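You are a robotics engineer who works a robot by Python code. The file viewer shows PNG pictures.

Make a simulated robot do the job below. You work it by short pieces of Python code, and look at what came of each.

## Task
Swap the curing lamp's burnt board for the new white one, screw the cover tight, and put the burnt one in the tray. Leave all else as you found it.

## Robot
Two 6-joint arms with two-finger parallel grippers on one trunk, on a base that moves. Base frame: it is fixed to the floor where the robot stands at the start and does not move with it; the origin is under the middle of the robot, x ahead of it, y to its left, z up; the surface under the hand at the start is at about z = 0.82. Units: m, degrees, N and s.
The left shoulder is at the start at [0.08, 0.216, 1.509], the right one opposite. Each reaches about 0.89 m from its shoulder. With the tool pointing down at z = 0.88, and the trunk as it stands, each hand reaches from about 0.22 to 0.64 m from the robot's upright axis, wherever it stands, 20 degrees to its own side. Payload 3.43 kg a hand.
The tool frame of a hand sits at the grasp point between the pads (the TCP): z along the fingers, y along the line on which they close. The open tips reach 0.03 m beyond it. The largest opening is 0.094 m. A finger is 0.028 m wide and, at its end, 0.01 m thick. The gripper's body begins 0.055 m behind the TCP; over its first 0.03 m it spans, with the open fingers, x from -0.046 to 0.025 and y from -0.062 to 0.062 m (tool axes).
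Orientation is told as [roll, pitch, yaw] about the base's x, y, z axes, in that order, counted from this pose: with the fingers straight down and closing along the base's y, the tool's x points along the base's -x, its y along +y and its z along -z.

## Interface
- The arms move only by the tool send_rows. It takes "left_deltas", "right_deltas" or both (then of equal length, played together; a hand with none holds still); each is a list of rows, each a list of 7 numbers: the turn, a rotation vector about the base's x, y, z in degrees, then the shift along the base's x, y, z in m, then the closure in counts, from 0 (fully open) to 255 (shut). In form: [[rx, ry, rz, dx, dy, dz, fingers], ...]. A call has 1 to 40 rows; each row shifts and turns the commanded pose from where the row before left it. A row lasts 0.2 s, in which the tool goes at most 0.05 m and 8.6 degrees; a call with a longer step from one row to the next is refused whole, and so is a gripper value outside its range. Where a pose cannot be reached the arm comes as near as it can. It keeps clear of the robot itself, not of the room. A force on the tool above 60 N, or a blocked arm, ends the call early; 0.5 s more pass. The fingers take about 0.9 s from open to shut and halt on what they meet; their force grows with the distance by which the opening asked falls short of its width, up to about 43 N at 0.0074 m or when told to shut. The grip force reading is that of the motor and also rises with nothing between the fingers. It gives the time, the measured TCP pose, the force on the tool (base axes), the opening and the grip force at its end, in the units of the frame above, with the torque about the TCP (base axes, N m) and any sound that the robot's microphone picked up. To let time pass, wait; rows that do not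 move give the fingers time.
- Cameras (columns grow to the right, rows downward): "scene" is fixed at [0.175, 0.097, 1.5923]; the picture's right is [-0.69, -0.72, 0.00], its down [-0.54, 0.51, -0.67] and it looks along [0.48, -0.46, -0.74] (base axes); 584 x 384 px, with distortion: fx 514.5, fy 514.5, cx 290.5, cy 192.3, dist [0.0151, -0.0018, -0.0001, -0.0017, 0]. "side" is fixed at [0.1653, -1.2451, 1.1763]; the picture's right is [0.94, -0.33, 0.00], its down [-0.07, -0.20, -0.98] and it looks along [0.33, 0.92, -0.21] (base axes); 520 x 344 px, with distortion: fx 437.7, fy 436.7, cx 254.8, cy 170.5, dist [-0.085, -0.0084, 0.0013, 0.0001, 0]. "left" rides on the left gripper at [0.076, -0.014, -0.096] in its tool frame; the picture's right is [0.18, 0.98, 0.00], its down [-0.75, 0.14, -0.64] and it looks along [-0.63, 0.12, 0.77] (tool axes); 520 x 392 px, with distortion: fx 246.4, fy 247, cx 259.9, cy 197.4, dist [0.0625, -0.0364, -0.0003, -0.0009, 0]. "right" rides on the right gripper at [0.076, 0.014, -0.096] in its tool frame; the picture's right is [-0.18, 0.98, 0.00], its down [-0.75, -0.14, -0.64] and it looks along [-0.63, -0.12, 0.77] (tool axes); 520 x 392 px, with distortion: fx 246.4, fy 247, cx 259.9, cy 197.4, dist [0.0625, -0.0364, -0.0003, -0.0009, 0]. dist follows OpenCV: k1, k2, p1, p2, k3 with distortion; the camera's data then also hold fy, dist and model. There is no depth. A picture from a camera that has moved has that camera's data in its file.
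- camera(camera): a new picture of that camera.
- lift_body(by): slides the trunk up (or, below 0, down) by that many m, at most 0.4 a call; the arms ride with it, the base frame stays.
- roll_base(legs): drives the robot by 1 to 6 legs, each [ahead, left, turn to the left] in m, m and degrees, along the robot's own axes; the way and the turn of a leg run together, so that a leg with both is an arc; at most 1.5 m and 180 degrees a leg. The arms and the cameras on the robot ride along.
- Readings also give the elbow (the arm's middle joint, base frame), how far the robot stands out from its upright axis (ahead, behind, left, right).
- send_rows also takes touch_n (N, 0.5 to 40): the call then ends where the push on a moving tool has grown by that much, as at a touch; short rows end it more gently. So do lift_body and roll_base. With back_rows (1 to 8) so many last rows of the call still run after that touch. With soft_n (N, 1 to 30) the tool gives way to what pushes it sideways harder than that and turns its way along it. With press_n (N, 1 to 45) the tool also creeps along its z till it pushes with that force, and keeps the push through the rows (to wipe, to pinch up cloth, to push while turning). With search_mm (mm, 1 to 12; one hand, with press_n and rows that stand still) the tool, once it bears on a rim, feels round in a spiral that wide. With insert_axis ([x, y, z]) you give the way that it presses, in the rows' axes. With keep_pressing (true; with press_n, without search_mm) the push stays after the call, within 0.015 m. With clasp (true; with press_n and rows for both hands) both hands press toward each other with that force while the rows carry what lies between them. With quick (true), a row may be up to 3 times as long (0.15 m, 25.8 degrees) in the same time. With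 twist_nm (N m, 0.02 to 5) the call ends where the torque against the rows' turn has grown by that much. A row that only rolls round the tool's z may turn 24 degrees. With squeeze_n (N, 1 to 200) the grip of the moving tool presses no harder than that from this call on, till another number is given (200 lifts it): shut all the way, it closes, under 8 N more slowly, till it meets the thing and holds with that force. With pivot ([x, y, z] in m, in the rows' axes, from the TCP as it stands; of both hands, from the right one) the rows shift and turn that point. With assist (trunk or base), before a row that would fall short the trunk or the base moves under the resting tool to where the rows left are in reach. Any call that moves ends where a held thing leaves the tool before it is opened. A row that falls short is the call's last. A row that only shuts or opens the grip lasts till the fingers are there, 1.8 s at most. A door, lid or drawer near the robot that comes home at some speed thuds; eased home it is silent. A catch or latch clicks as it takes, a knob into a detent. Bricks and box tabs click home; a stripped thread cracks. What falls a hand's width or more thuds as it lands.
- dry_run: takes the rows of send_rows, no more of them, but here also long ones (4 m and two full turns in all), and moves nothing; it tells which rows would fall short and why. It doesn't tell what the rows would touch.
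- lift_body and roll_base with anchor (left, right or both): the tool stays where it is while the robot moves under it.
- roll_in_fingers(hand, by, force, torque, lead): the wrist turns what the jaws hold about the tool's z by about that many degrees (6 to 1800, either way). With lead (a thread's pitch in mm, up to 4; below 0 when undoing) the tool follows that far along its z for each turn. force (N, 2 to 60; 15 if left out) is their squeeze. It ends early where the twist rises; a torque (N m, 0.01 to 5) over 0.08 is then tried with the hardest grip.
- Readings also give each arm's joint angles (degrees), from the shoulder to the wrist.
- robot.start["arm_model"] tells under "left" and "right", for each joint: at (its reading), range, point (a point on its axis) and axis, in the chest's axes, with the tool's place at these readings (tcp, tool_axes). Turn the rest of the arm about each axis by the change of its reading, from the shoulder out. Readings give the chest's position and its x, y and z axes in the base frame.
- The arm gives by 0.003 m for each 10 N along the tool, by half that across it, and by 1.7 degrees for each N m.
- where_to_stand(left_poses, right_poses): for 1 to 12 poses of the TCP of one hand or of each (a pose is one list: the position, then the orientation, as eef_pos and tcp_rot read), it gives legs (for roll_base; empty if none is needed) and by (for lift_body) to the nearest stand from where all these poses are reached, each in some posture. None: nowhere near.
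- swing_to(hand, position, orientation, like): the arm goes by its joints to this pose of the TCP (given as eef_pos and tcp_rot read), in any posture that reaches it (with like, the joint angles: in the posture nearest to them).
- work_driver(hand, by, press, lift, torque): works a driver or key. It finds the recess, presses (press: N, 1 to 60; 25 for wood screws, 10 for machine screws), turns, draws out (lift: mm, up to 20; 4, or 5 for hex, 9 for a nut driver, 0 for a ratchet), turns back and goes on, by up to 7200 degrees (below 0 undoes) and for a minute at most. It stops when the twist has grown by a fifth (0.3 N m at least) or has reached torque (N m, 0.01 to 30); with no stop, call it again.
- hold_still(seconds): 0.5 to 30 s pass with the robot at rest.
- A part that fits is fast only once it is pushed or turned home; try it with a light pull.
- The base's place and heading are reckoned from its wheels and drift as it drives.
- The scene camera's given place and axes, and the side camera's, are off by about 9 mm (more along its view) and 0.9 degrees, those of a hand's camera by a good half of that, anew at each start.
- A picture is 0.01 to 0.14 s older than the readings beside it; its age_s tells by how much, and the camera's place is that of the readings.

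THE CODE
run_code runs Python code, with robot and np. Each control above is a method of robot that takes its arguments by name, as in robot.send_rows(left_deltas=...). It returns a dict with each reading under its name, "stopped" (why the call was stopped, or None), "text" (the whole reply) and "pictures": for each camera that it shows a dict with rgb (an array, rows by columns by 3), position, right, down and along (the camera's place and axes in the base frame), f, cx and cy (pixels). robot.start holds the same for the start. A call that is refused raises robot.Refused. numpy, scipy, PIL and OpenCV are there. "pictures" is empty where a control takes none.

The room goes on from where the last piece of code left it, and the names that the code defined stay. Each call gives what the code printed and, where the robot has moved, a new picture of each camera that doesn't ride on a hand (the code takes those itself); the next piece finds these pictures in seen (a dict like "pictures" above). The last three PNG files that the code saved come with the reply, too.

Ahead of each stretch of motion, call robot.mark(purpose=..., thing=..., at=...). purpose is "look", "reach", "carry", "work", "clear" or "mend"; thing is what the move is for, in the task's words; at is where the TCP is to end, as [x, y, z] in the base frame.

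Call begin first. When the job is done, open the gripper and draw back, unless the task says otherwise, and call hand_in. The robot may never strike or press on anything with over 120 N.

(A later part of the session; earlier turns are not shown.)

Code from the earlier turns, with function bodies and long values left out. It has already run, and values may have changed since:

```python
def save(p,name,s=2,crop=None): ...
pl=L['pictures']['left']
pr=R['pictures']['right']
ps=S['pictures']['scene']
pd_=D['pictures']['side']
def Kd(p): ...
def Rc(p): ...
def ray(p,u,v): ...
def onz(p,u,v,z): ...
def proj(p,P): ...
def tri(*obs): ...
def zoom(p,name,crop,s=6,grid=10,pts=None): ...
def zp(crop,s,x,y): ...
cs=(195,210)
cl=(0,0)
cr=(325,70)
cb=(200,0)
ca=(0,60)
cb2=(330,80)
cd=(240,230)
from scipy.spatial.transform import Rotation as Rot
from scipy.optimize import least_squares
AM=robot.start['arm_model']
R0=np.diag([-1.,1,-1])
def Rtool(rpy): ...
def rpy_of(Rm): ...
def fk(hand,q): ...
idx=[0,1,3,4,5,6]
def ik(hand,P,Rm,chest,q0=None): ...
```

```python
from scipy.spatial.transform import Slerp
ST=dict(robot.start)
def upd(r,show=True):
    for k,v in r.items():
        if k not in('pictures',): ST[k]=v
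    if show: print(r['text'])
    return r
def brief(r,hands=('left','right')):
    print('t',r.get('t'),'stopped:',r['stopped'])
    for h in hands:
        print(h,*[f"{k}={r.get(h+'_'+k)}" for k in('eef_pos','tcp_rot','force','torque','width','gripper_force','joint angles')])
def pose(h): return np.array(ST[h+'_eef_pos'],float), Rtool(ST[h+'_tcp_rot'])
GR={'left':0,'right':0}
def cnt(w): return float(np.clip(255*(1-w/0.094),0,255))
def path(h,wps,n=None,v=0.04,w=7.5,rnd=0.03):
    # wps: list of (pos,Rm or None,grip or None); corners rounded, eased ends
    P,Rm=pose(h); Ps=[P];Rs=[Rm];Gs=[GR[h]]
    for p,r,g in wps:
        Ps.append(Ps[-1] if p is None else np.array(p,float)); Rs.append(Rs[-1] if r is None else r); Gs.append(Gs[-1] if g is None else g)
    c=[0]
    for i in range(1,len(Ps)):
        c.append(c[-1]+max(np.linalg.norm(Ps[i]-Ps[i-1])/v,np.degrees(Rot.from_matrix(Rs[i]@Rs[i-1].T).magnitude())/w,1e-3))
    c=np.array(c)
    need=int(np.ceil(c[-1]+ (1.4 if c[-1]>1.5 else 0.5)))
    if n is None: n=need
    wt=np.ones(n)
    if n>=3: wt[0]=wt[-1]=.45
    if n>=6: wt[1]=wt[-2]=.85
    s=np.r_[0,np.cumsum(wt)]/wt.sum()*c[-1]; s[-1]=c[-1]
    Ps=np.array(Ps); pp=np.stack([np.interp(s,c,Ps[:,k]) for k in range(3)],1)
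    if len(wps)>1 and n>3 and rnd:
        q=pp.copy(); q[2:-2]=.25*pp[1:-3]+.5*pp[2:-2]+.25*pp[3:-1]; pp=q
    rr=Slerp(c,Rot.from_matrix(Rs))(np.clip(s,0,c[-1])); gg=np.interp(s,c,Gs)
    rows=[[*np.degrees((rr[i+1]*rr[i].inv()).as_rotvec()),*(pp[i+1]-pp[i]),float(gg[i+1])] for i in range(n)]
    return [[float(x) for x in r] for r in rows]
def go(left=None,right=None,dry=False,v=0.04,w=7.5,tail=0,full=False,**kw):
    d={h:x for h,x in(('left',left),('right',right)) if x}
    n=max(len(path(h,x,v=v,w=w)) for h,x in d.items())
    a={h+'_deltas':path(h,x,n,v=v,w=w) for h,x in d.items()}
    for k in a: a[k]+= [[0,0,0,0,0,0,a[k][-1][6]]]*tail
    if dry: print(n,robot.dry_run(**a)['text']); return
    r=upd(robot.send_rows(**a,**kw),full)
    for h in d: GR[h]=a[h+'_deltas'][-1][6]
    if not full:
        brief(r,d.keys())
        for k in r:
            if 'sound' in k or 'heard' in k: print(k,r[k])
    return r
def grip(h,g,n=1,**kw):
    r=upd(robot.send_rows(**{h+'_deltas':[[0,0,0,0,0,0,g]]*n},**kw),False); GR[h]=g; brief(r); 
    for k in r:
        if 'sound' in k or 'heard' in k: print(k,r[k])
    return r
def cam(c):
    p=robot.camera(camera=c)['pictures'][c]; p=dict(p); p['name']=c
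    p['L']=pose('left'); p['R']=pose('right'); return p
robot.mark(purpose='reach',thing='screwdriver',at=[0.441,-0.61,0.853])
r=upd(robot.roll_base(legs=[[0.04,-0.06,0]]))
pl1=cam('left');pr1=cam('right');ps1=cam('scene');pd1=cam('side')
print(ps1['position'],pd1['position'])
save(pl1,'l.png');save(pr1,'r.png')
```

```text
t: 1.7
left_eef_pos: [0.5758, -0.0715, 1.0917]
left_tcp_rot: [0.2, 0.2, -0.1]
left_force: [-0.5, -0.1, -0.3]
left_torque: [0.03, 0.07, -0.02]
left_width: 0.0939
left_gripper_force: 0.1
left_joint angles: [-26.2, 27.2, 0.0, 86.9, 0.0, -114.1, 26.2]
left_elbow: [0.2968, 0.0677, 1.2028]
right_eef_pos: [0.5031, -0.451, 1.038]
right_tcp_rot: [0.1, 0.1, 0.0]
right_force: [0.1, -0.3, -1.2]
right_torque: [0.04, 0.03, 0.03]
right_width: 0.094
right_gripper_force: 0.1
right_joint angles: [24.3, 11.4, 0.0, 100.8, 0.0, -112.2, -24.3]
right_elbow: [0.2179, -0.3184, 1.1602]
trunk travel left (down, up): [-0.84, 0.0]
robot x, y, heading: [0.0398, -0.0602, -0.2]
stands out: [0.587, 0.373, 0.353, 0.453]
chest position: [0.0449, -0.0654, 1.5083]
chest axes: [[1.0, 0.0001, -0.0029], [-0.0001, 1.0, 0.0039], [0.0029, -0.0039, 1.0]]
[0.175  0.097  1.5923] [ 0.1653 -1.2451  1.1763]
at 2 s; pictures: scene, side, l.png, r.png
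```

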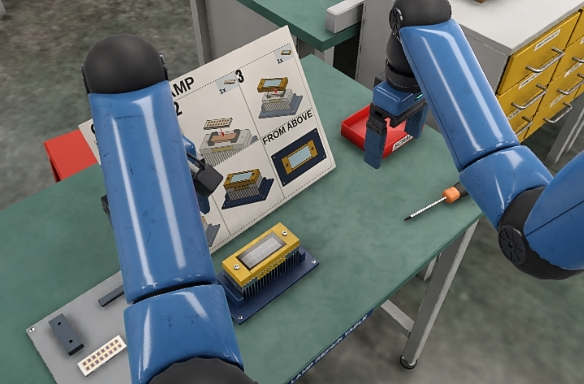

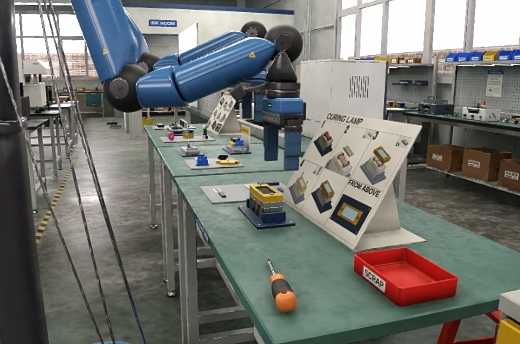

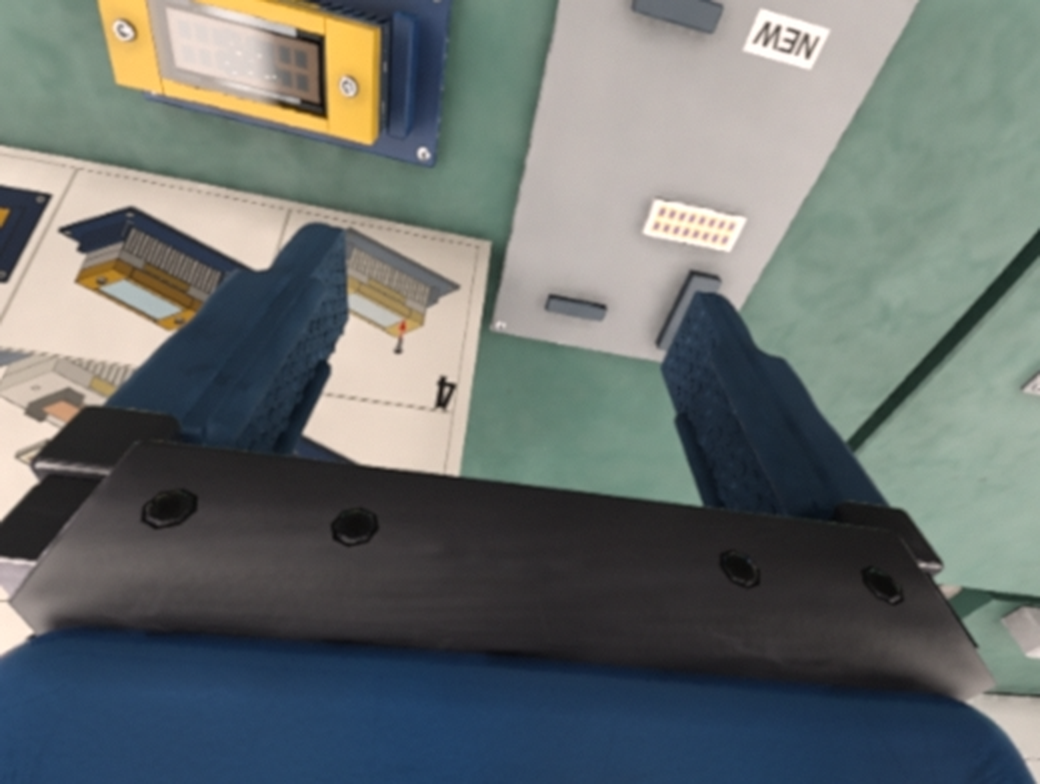

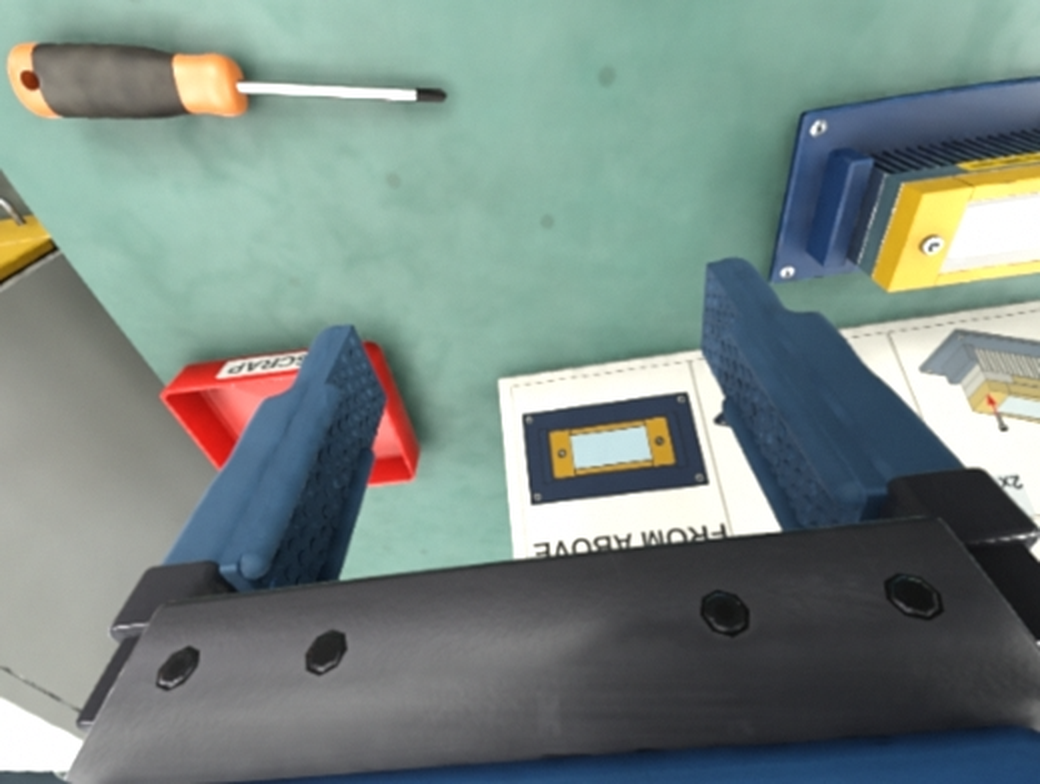

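```python
zoom(pr1,'a.png',(0,5,240,85),5,10)
zoom(ps1,'b.png',(10,260,150,384),7,10)
zoom(pl1,'c.png',(40,0,230,95),7,10)
```

```text
at 2 s; pictures: a.png, b.png, c.png
```

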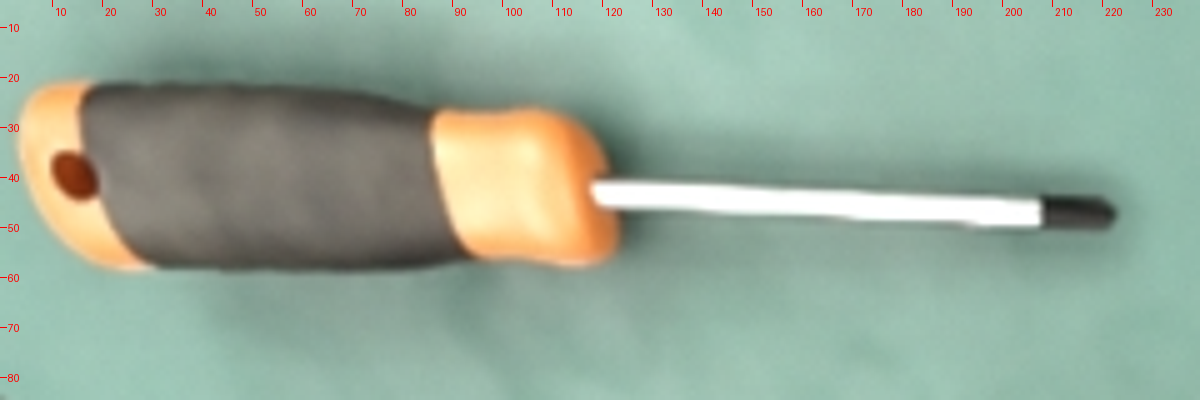

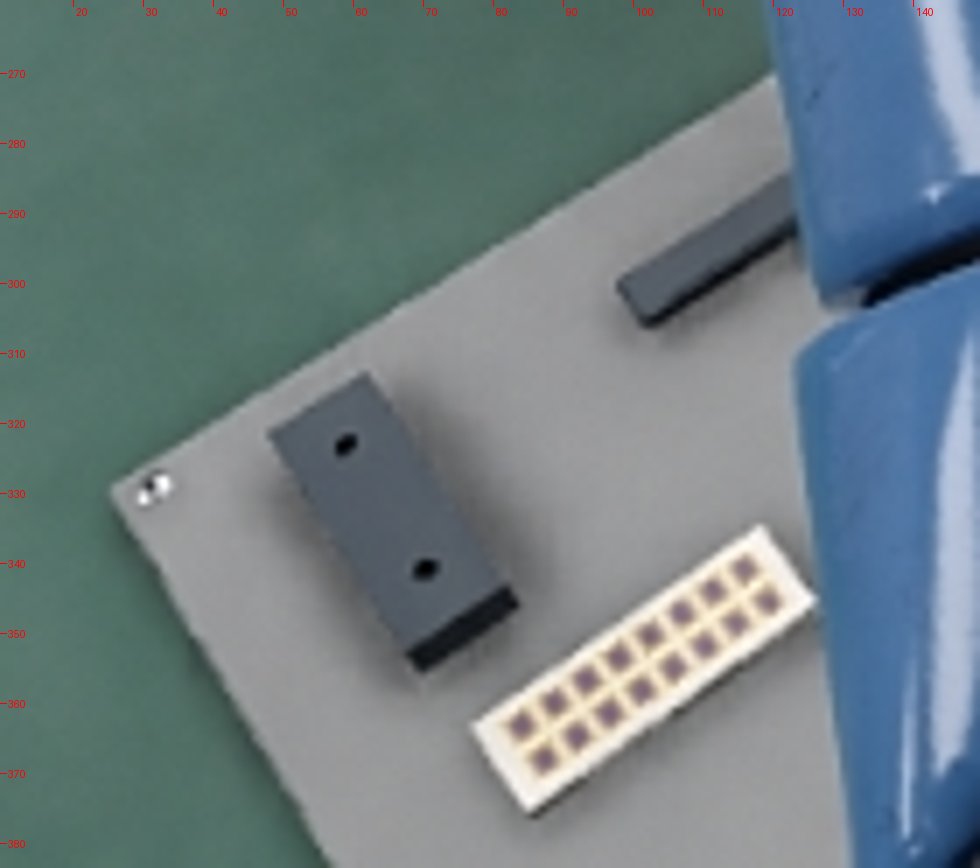

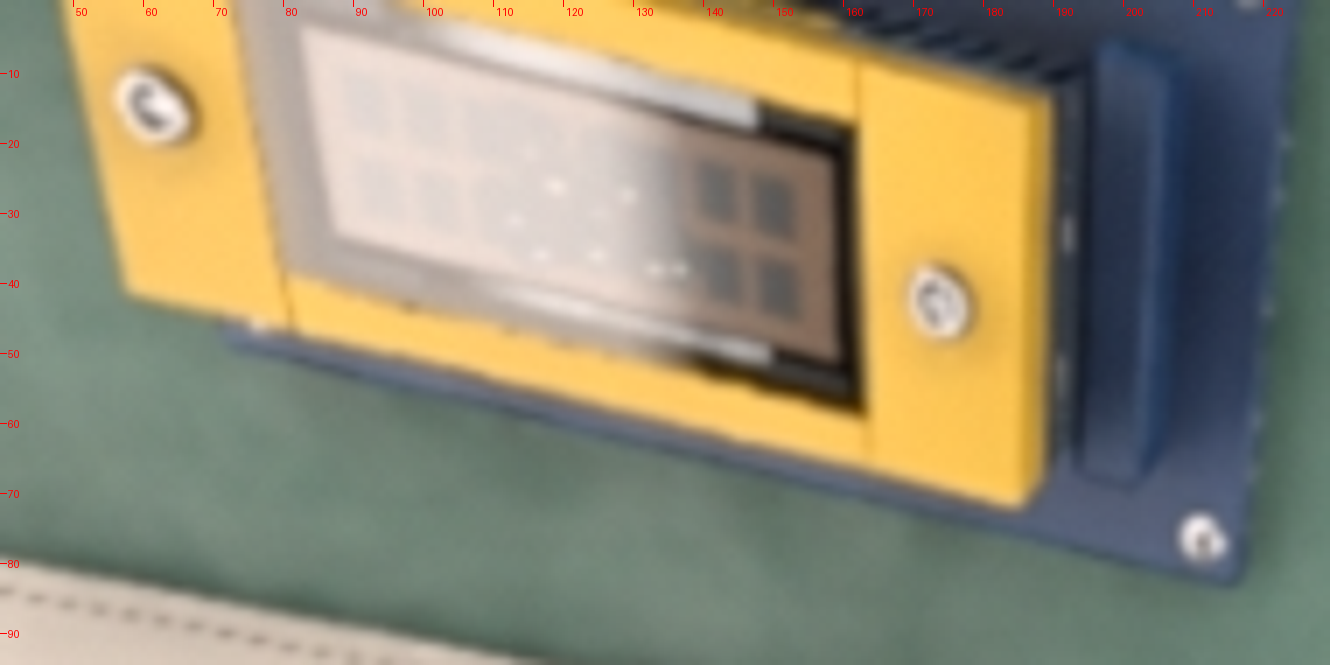

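```python
c1=(0,5)
print(tri((pr,*zp(ca,6,1090,241)),(pr1,*zp(c1,5,1116,214))),tri((pr,*zp(ca,6,527,227)),(pr1,*zp(c1,5,597,192))))
for z in (.83,.835):
    tip=onz(pr1,*zp(c1,5,1116,214),z); root=onz(pr1,*zp(c1,5,597,192),z); end=onz(pr1,*zp(c1,5,45,172),z)
    print(z,tip.round(4),root.round(4),end.round(4),np.linalg.norm(tip-root),np.linalg.norm(end-root),np.degrees(np.arctan2(*(tip-end)[:2])))
    for x,y1,y2 in [(250,84,269),(440,109,262),(470,110,258),(545,110,266)]:
        a=onz(pr1,*zp(c1,5,x,y1),z);b=onz(pr1,*zp(c1,5,x,y2),z); ax=(tip-end)/np.linalg.norm(tip-end)
        print(x,round(float(np.linalg.norm(np.cross(a-b,ax))),4),round(float(((a+b)/2-root)@ax),4))
print('spots',tri((pr,251,92),(pr1,302.5,37.5)),tri((pr,232,148.5),(pr1,273,110.5)))
go(right=[((0.441,-0.615,0.92),Rtool([0,0,-101.5]),cnt(0.06))],dry=True)
```

```text
(array([ 0.46723283, -0.4831872 ,  0.83061961]), [0.0004, 0.0004]) (array([ 0.4437536 , -0.58205131,  0.84254098]), [0.0011, 0.0011])
0.83 [ 0.4676 -0.4831  0.83  ] [ 0.4454 -0.5876  0.83  ] [ 0.4202 -0.698   0.83  ] 0.10685210589877978 0.11321585105365259 12.44728059786204
250 0.0335 -0.0706
440 0.0275 -0.032
470 0.0265 -0.0257
545 0.0279 -0.0106
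0.835 [ 0.467  -0.4823  0.835 ] [ 0.4451 -0.5851  0.835 ] [ 0.4203 -0.6937  0.835 ] 0.10509409165233712 0.11135313550489226 12.44728059786205
250 0.033 -0.0695
440 0.027 -0.0315
470 0.0261 -0.0253
545 0.0275 -0.0104
spots (array([ 0.47511847, -0.39923784,  0.82441871]), [0.0, 0.0]) (array([ 0.54339078, -0.44086389,  0.826779  ]), [0.0002, 0.0002])
15 every row is in reach
at 2 s; pictures: scene, side
```

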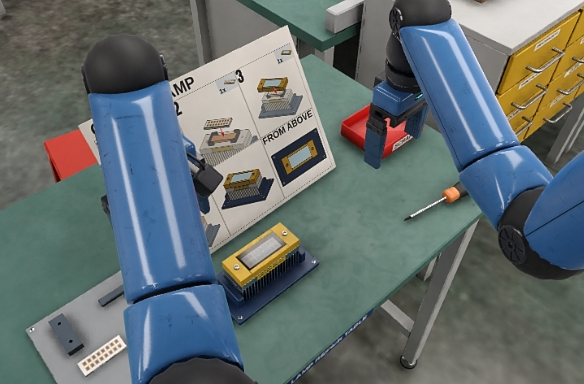

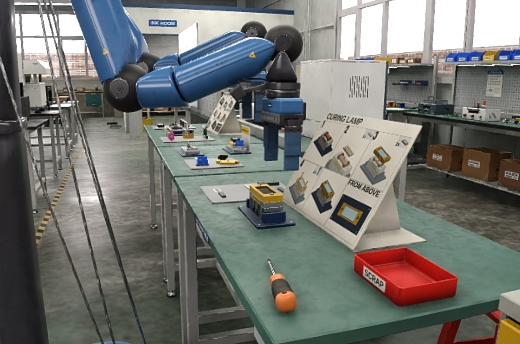

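```python
robot.mark(purpose='reach',thing='screwdriver',at=[0.4403,-0.607,0.854])
go(right=[((0.4403,-0.607,0.915),Rtool([0,0,-102.4]),cnt(0.06))])
pr2=cam('right'); pd2=cam('side'); ps2=cam('scene')
zoom(pr2,'a.png',(100,0,420,300),3,20,proj(pr2,[tip,root,end]))
print(ST['chest position'],ST['chest axes'])
```

```text
t 5.3 stopped: None
right eef_pos=[0.4378, -0.6039, 0.919] tcp_rot=[0.2, -0.1, -102.3] force=[0.2, -0.2, 0.4] torque=[-0.02, 0.02, -0.03] width=0.0613 gripper_force=0.0 joint angles=[46.0, 16.6, 0.0, 71.4, 0.0, -87.8, 56.5]
[0.0405, -0.0599, 1.5088] [[1.0, 0.0006, -0.0001], [-0.0006, 1.0, 0.0], [0.0001, 0.0, 1.0]]
at 5 s; pictures: scene, side, a.png
```

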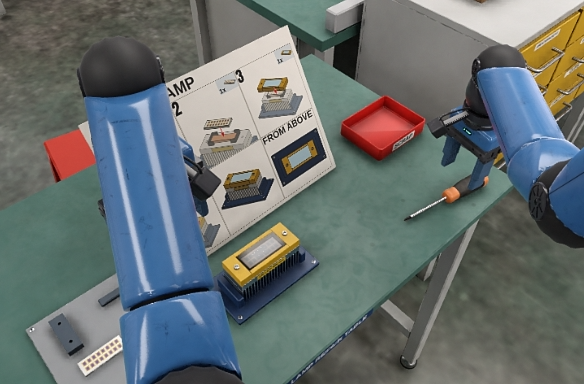

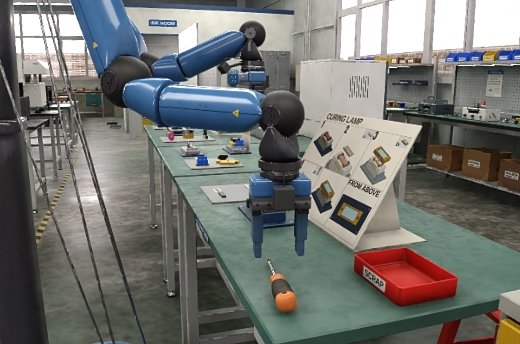

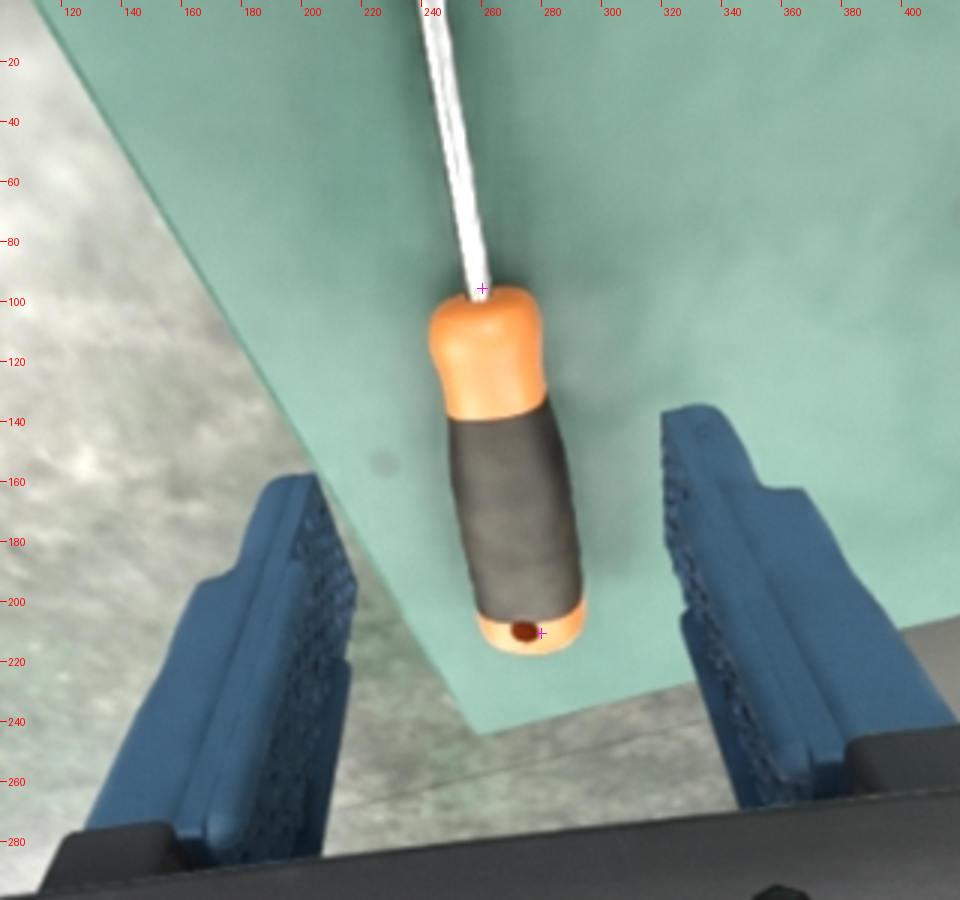

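```python
def toolpts(p,hand,pts):
    P,Rm=p['L' if hand=='left' else 'R']; return P+np.array(pts,float)@Rm.T
w=ST['right_width']/2
f=toolpts(pr2,'right',[[.014,w,.03],[-.014,w,.03],[.014,-w,.03],[-.014,-w,.03],[0,0,0],[0,0,.03]])
print(proj(pr2,f))
zoom(pr2,'a.png',(170,80,370,250),6,10,proj(pr2,f))
f2=toolpts(pr2,'right',[[x,y,.03] for x in(.014,-.014) for y in (w,w+.01,-w,-w-.01)])
zoom(pd2,'b.png',(230,170,330,320),6,10,proj(pd2,f2))
zoom(ps2,'c.png',(330,85,510,230),6,10,proj(ps2,f2))
c2=(100,0)
print('root',tri((pr1,*zp(c1,5,597,192)),(pr2,*zp(c2,3,480,297))))
print('hole',tri((pr1,*zp(c1,5,75,175)),(pr2,*zp(c2,3,524,631))))
a=onz(pr2,*zp(c2,3,433,3),.833);b=onz(pr2,*zp(c2,3,480,297),.835);c=onz(pr2,*zp(c2,3,532,625),.836)
print(a,b,c,np.degrees(np.arctan2(*(a-c)[:2])))
```

```text
[[313.20541079 131.06043014]
 [315.3615148  173.76888486]
 [203.93188031 149.92579697]
 [218.53194042 188.42827895]
 [261.82430659 194.79661681]
 [261.6746224  162.39286511]]
root (array([ 0.4444952 , -0.58600917,  0.83465785]), [0.0009, 0.0009])
hole (array([ 0.42269176, -0.66747012,  0.86005414]), [0.0005, 0.0005])
[ 0.45641539 -0.5348257   0.833     ] [ 0.4439041  -0.58658646  0.835     ] [ 0.41901105 -0.6880365   0.836     ] 13.719613712560875
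at 5 s; pictures: a.png, b.png, c.png
```

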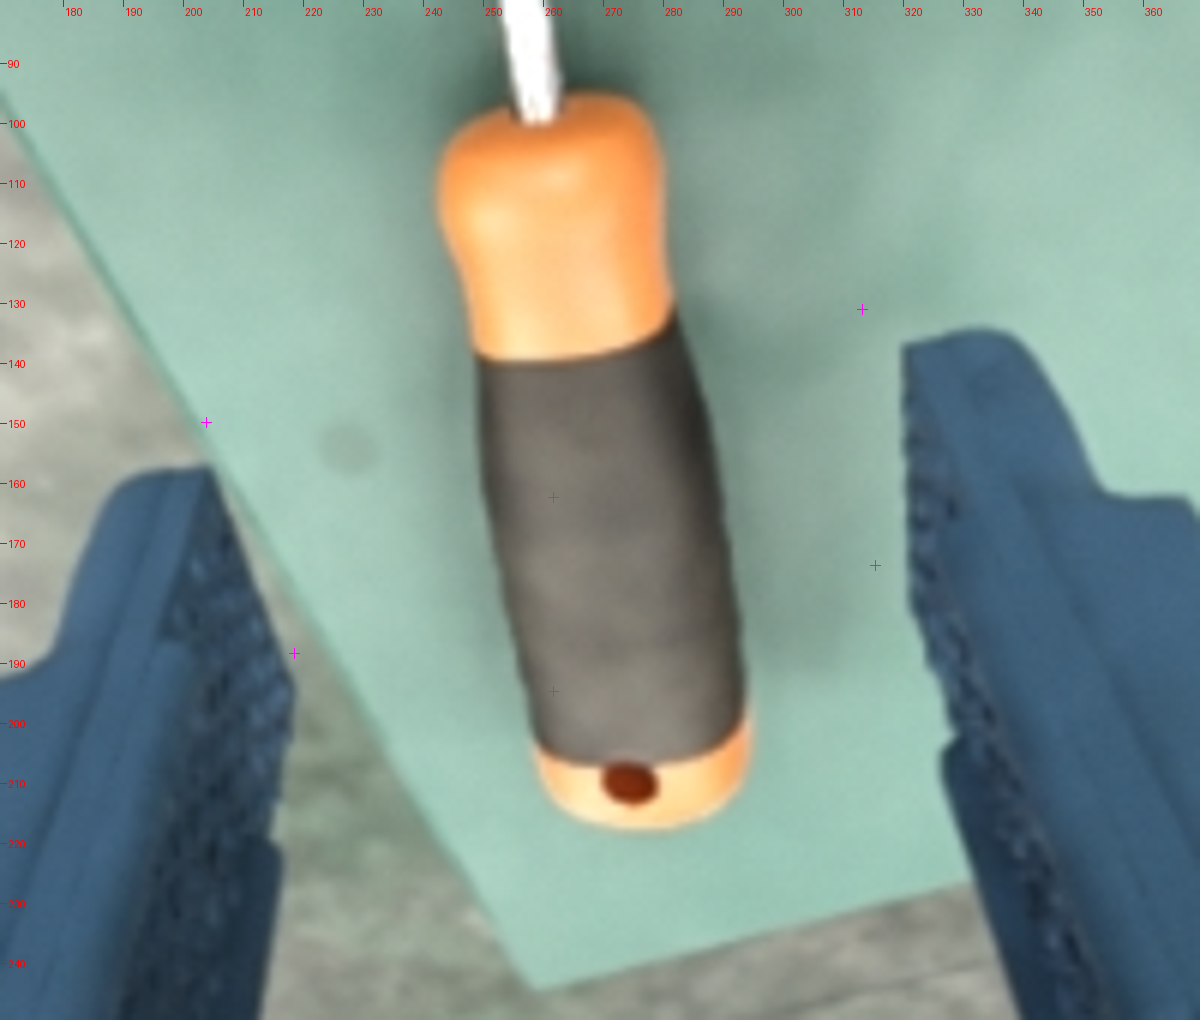

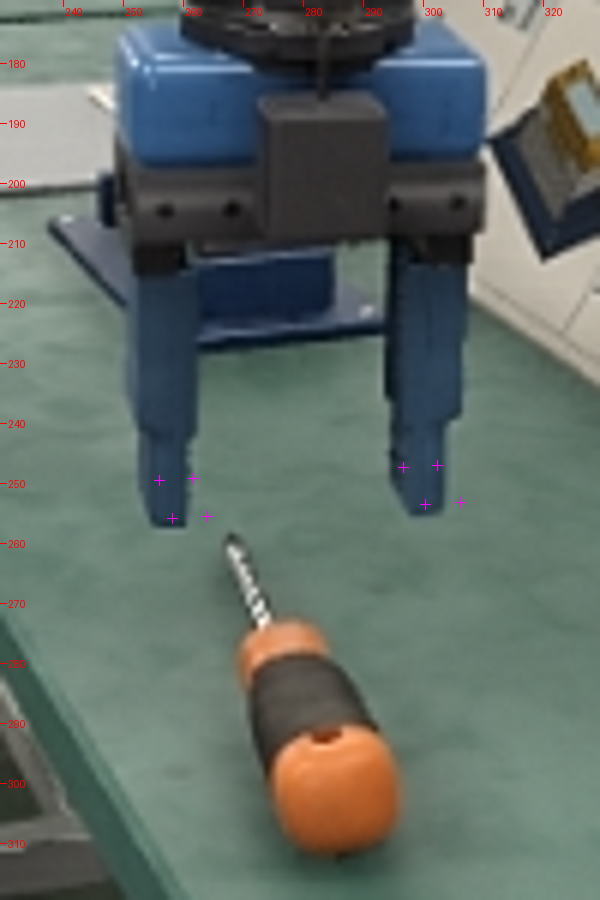

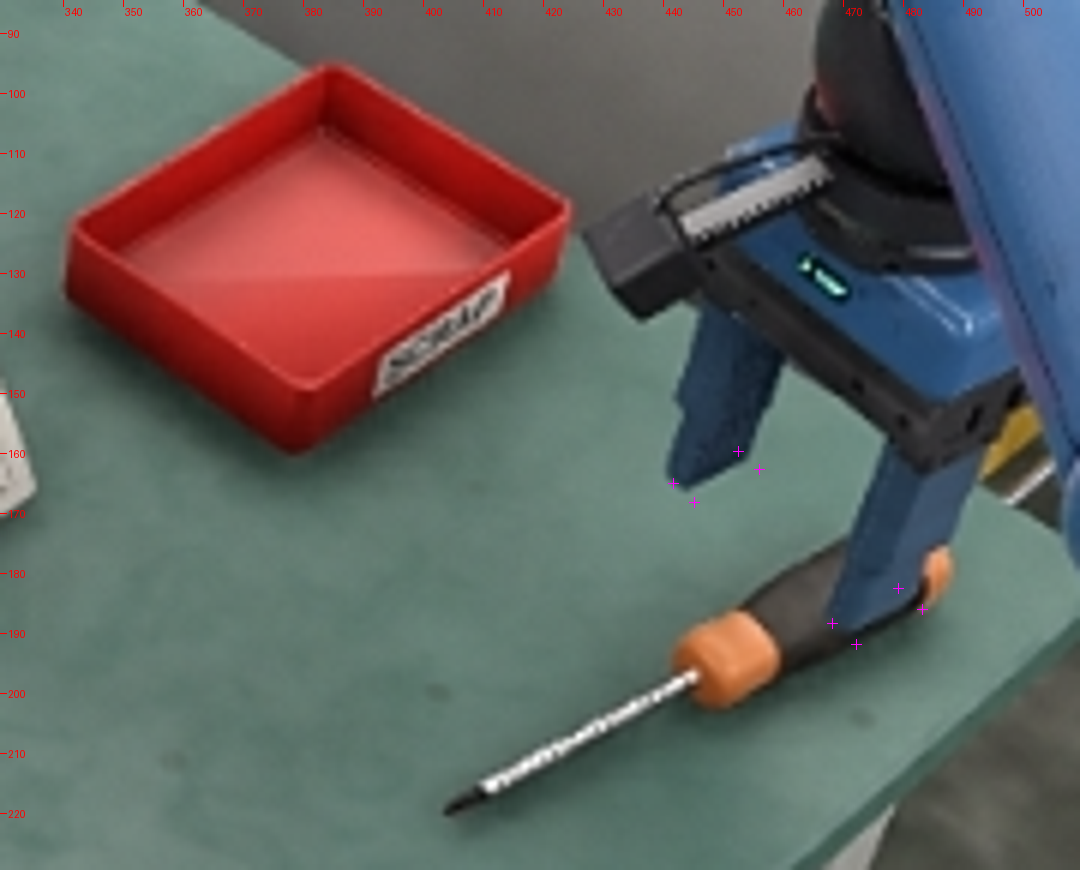

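```python
DG=np.array([0.4385,-0.606,0.854]); DR=Rtool([0,0,-103.2])
go(right=[(DG,DR,None)],v=0.025)
grip('right',255)
pr3=cam('right'); pd3=cam('side'); ps3=cam('scene')
zoom(pr3,'a.png',(100,0,420,300),3,20)
zoom(pd3,'b.png',(230,190,330,320),6,10)
```

```text
t 7.3 stopped: None
right eef_pos=[0.4383, -0.6043, 0.8528] tcp_rot=[-0.1, 0.1, -103.3] force=[-0.3, 0.4, -0.2] torque=[0.01, 0.02, 0.03] width=0.0613 gripper_force=0.1 joint angles=[46.1, 20.8, 0.0, 52.8, 0.0, -73.8, 57.3]
t 8.5 stopped: None
left eef_pos=[0.5726, -0.0663, 1.0935] tcp_rot=[0.0, 0.0, 0.0] force=[0.1, 0.3, -0.1] torque=[-0.01, 0.0, -0.01] width=0.0939 gripper_force=0.0 joint angles=[-26.2, 27.2, 0.0, 86.9, 0.0, -114.1, 26.2]
right eef_pos=[0.4377, -0.606, 0.8532] tcp_rot=[-0.2, 0.1, -103.3] force=[-0.2, -0.7, 1.0] torque=[0.0, 0.04, 0.02] width=0.0286 gripper_force=42.8 joint angles=[46.1, 20.8, 0.0, 52.9, -0.1, -74.0, 57.3]
at 9 s; pictures: scene, side, a.png, b.png
```

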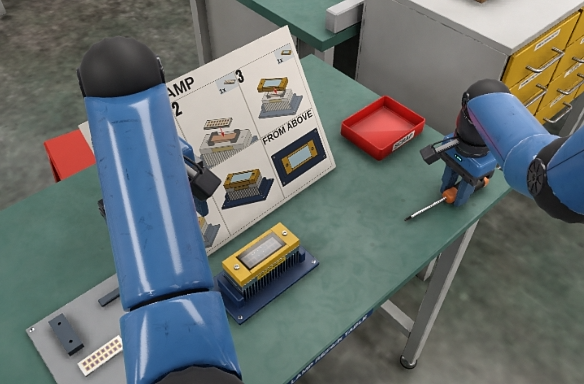

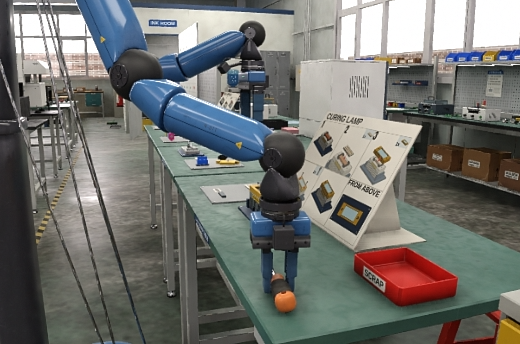

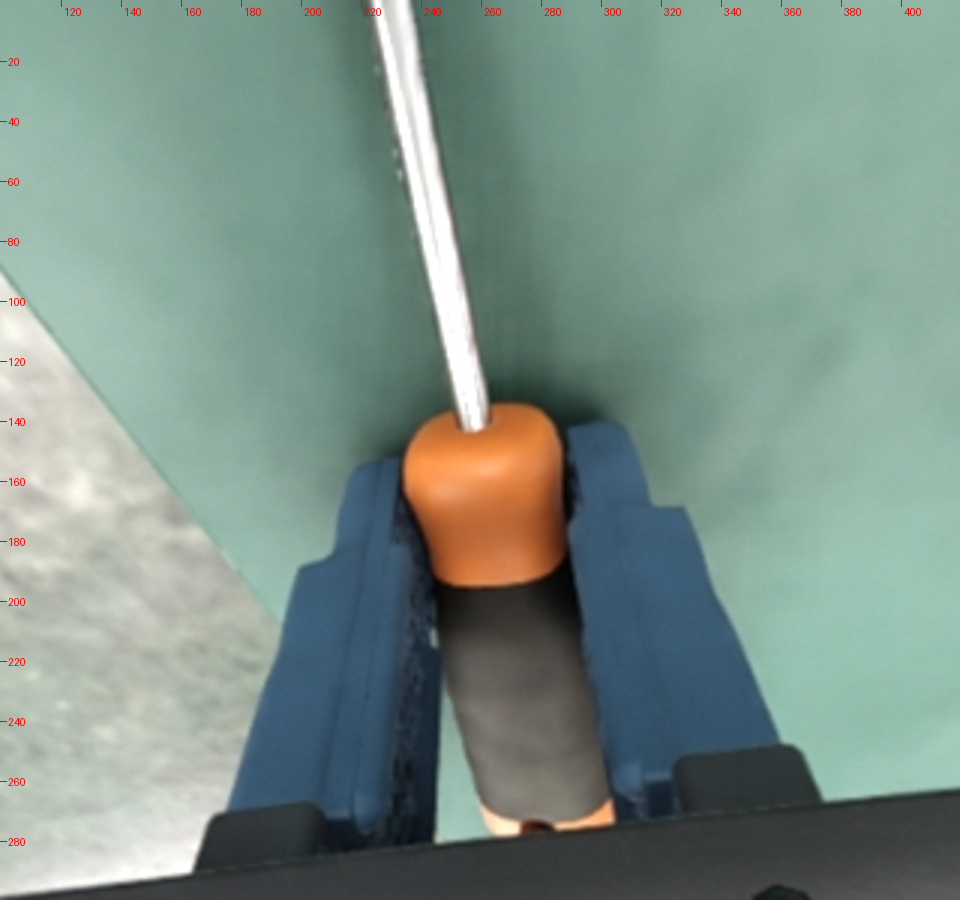

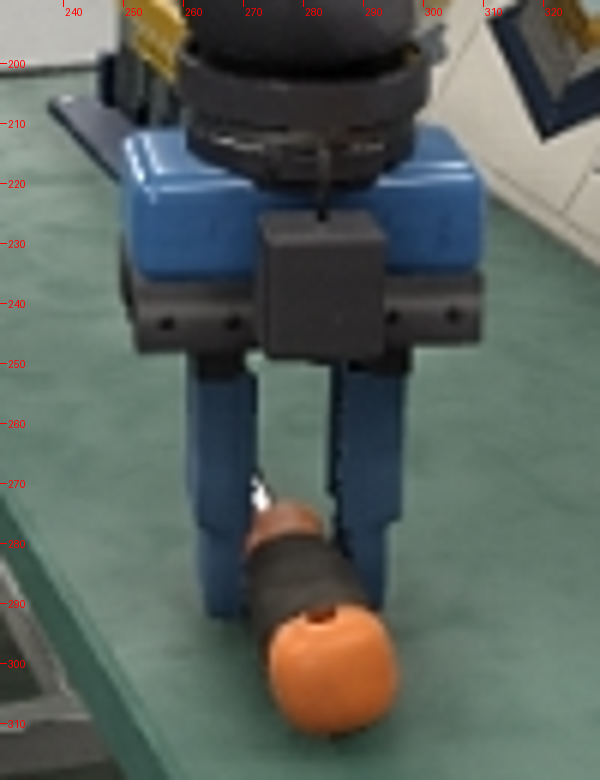

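```python
DG,DR=pose('right')
def Rfrom(x,z):
    x=np.array(x,float);z=np.array(z,float);z/=np.linalg.norm(z);x-=z*(x@z);x/=np.linalg.norm(x)
    return np.stack([x,np.cross(z,x),z],1)
def simrows(h,rows):
    P,Rm=pose(h); q=np.array(ST[h+'_joint angles']); ch=np.array(ST['chest position'])
    out=[]
    for r in rows:
        Rm=Rot.from_rotvec(np.radians(r[:3])).as_matrix()@Rm; P=P+r[3:6]
        q,e=ik(h,P,Rm,ch,q); out.append((P,Rm,q,e))
    return out
H=np.array([0.562,-0.165,1.113]); RL=Rtool([0,0,-45]); RH=Rfrom([0,0,-1],[1,1,0])
print(ik('left',H,RL,np.array(ST['chest position'])))
PH=H+np.array([0,0,-0.053])-RH[:,2]*0.018
PH0=PH-RL[:,0]*0.05
mid=Slerp([0,1],Rot.from_matrix([DR,RH]))
wr=[(DG+[0,0.005,0.06],DR,None),((0.50,-0.43,1.03),mid(0.55).as_matrix(),None),(PH0,RH,None)]
for P,Rm,q,e in simrows('right',path('right',wr)): print(P.round(3),(P+Rm@[.125,0,.018]).round(3),q,e)
go(right=wr,left=[(H,RL,cnt(0.056))],dry=True)
```

```text
(array([ -36. ,   34.9,    0. ,   77.1,    0. , -112. ,   -9. ]), 0.0)
[ 0.438 -0.605  0.871] [ 0.466 -0.483  0.853] [ 46.   19.5   0.   58.3  -0.  -78.   57.3] 0.0
[ 0.439 -0.599  0.901] [ 0.467 -0.478  0.883] [ 45.4  17.3   0.   67.   -0.  -84.5  57.9] 0.0
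[ 0.442 -0.589  0.92 ] [ 0.463 -0.466  0.899] [ 44.8  13.1   0.   76.2   1.3 -85.5  54.4] 0.0
[ 0.447 -0.575  0.931] [ 0.459 -0.451  0.906] [ 43.9   8.9   0.   83.6   3.2 -83.6  50. ] 0.0
[ 0.453 -0.56   0.941] [ 0.456 -0.437  0.911] [ 43.    5.1   0.   89.4   5.4 -80.7  45.5] 0.0
[ 0.458 -0.545  0.951] [ 0.453 -0.424  0.916] [ 42.3   1.6   0.   94.4   8.  -77.4  40.7] 0.0
[ 0.463 -0.53   0.961] [ 0.45  -0.412  0.92 ] [ 41.6  -1.6   0.   98.4  11.  -73.8  35.5] 0.0
[ 0.469 -0.516  0.972] [ 0.449 -0.401  0.923] [ 41.1  -4.5   0.  101.7  14.5 -70.   29.8] 0.0
[ 0.474 -0.501  0.982] [ 0.448 -0.39   0.926] [ 40.6  -7.1   0.  104.3  18.5 -66.2  23.4] 0.0
[ 0.48  -0.486  0.992] [ 0.449 -0.381  0.929] [ 40.3  -9.4   0.  106.2  23.2 -62.7  16.4] 0.0
[ 0.485 -0.471  1.002] [ 0.45  -0.372  0.932] [ 40.  -11.3   0.  107.6  28.6 -59.5   8.6] 0.0
[ 0.49  -0.457  1.012] [ 0.453 -0.364  0.934] [ 39.8 -12.8   0.  108.4  34.6 -56.8   0. ] 0.0
[ 0.496 -0.442  1.022] [ 0.457 -0.356  0.937] [ 39.4 -14.    0.  108.7  41.2 -54.9  -9.1] 0.0
[ 0.502 -0.424  1.029] [ 0.464 -0.346  0.938] [ 38.5 -14.8   0.  108.3  47.9 -53.1 -18.4] 0.0
[ 0.511 -0.403  1.034] [ 0.473 -0.333  0.936] [ 36.6 -15.3   0.  107.   54.7 -51.2 -28. ] 0.0
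[ 0.52  -0.38   1.037] [ 0.484 -0.318  0.933] [ 34.1 -15.4   0.  105.2  61.7 -49.7 -37.9] 0.0
[ 0.528 -0.357  1.04 ] [ 0.497 -0.303  0.931] [ 31.5 -14.9   0.  103.   68.5 -49.1 -47.9] 0.0
[ 0.537 -0.334  1.043] [ 0.51  -0.288  0.929] [ 28.8 -14.    0.  100.5  74.9 -49.3 -57.7] 0.0
[ 0.546 -0.311  1.046] [ 0.525 -0.272  0.928] [ 26.1 -12.6   0.   97.7  80.6 -50.2 -67. ] 0.0
[ 0.555 -0.289  1.05 ] [ 0.541 -0.257  0.928] [ 23.4 -10.9   0.   94.7  85.5 -51.8 -75.8] 0.0
[ 0.564 -0.266  1.053] [ 0.557 -0.24   0.929] [ 20.6  -8.7   0.   91.6  89.5 -53.9 -83.9] 0.0
[ 0.573 -0.244  1.056] [ 0.574 -0.224  0.931] [ 18.1  -6.2   0.   88.2  92.5 -56.5 -91.4] 0.0
[ 0.581 -0.223  1.059] [ 0.589 -0.209  0.933] [ 15.7  -3.7   0.   85.2  94.4 -58.6 -97.3] 0.0
[ 0.585 -0.213  1.06 ] [ 0.597 -0.2    0.935] [  14.5   -2.4    0.    83.5   95.2  -59.9 -100.2] 0.0
24 every row is in reach
at 9 s; pictures: scene, side
```

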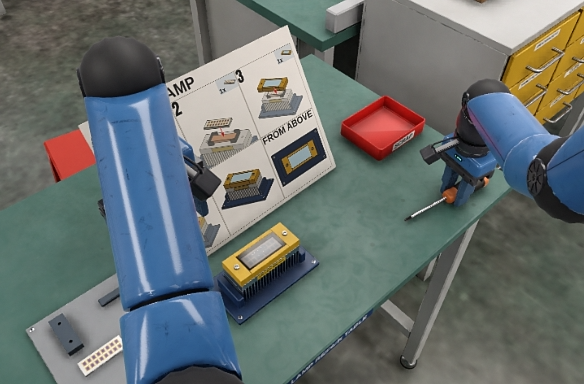

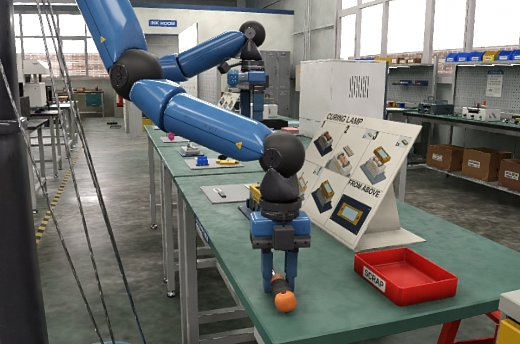

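```python
H=np.array([0.562,-0.167,1.12])
PH=H+np.array([0,0,-0.052])-RH[:,2]*0.018
PH0=PH-RL[:,0]*0.05
robot.mark(purpose='carry',thing='screwdriver',at=PH.round(4).tolist())
wr=[(DG+[0,0.005,0.06],DR,None),((0.50,-0.43,1.05),mid(0.55).as_matrix(),None),(PH0,RH,None)]
go(right=wr,left=[(H,RL,cnt(0.056))])
pl4=cam('left');pr4=cam('right'); pd4=cam('side'); ps4=cam('scene')
ax=toolpts(pd4,'right',[[.127,0,.018],[.022,0,.018],[-.088,0,.018]])
lf=toolpts(pd4,'left',[[x,y,.03] for x in(.014,-.014) for y in (.028,-.028)])
zoom(pl4,'a.png',(0,0,520,392),2,20,proj(pl4,np.r_[ax,lf]))
zoom(pd4,'b.png',(190,50,330,220),6,10,proj(pd4,np.r_[ax,lf]))
zoom(pr4,'c.png',(0,0,520,392),2,20,proj(pr4,np.r_[ax,lf]))
```

```text
t 9.9 stopped: stopped in row 6 (right hand): the held thing left the tool; the commanded pose is now the measured one
left eef_pos=[0.571, -0.0864, 1.0987] tcp_rot=[0.0, 0.1, -8.8] force=[0.0, 0.2, -0.5] torque=[0.01, 0.03, 0.01] width=0.0869 gripper_force=0.1 joint angles=[-28.3, 28.8, 0.0, 85.2, -0.1, -114.2, 19.5]
right eef_pos=[0.4542, -0.5577, 0.9487] tcp_rot=[13.8, -6.3, -88.9] force=[0.2, -0.3, -0.4] torque=[0.03, 0.0, -0.01] width=0.0 gripper_force=34.0 joint angles=[42.6, 4.7, 0.0, 91.1, 5.2, -81.6, 45.3]
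at 10 s; pictures: scene, side, a.png, b.png, c.png
```

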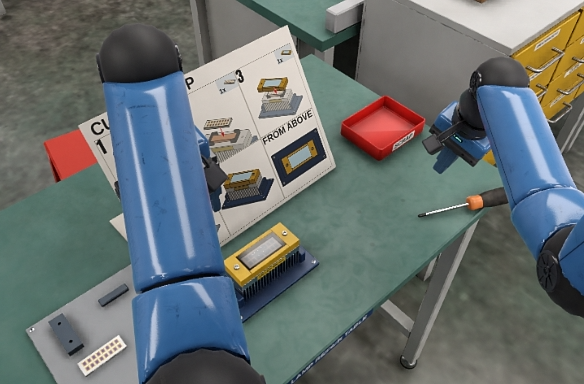

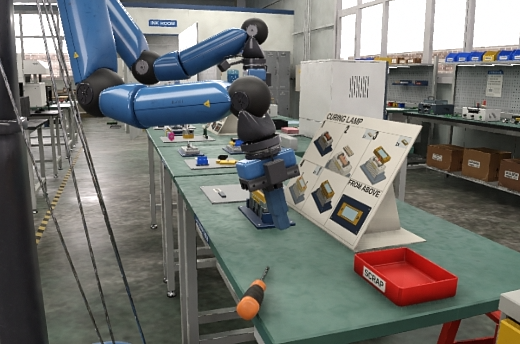

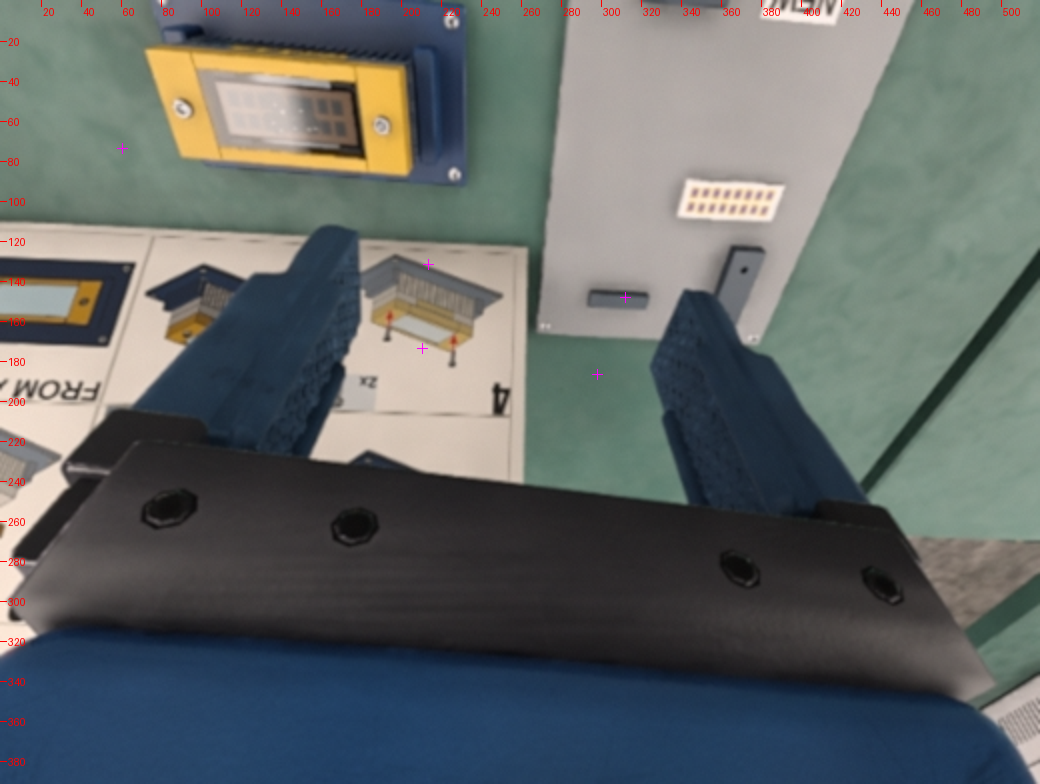

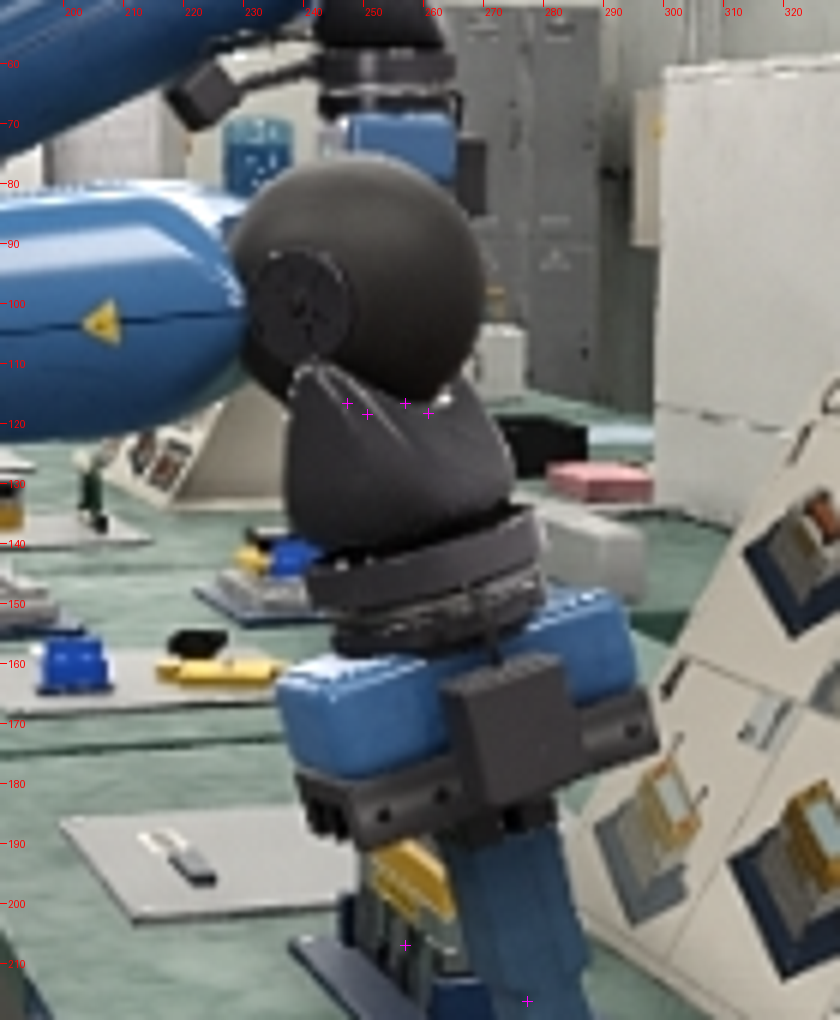

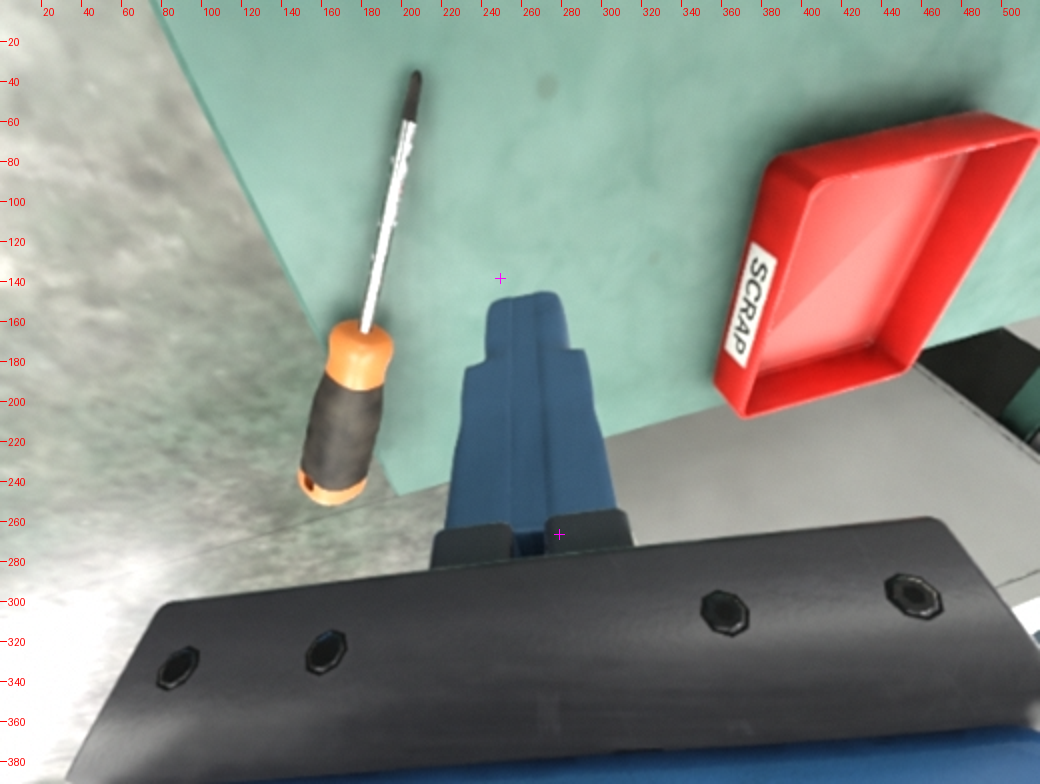

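```python
pr5=cam('right'); pd5=cam('side'); ps5=cam('scene')
zoom(pr5,'a.png',(0,0,520,392),2,20)
zoom(pd5,'b.png',(0,0,520,344),2,20)
zoom(ps5,'c.png',(0,0,584,384),2,20)
```

```text
at 10 s; pictures: a.png, b.png, c.png
```

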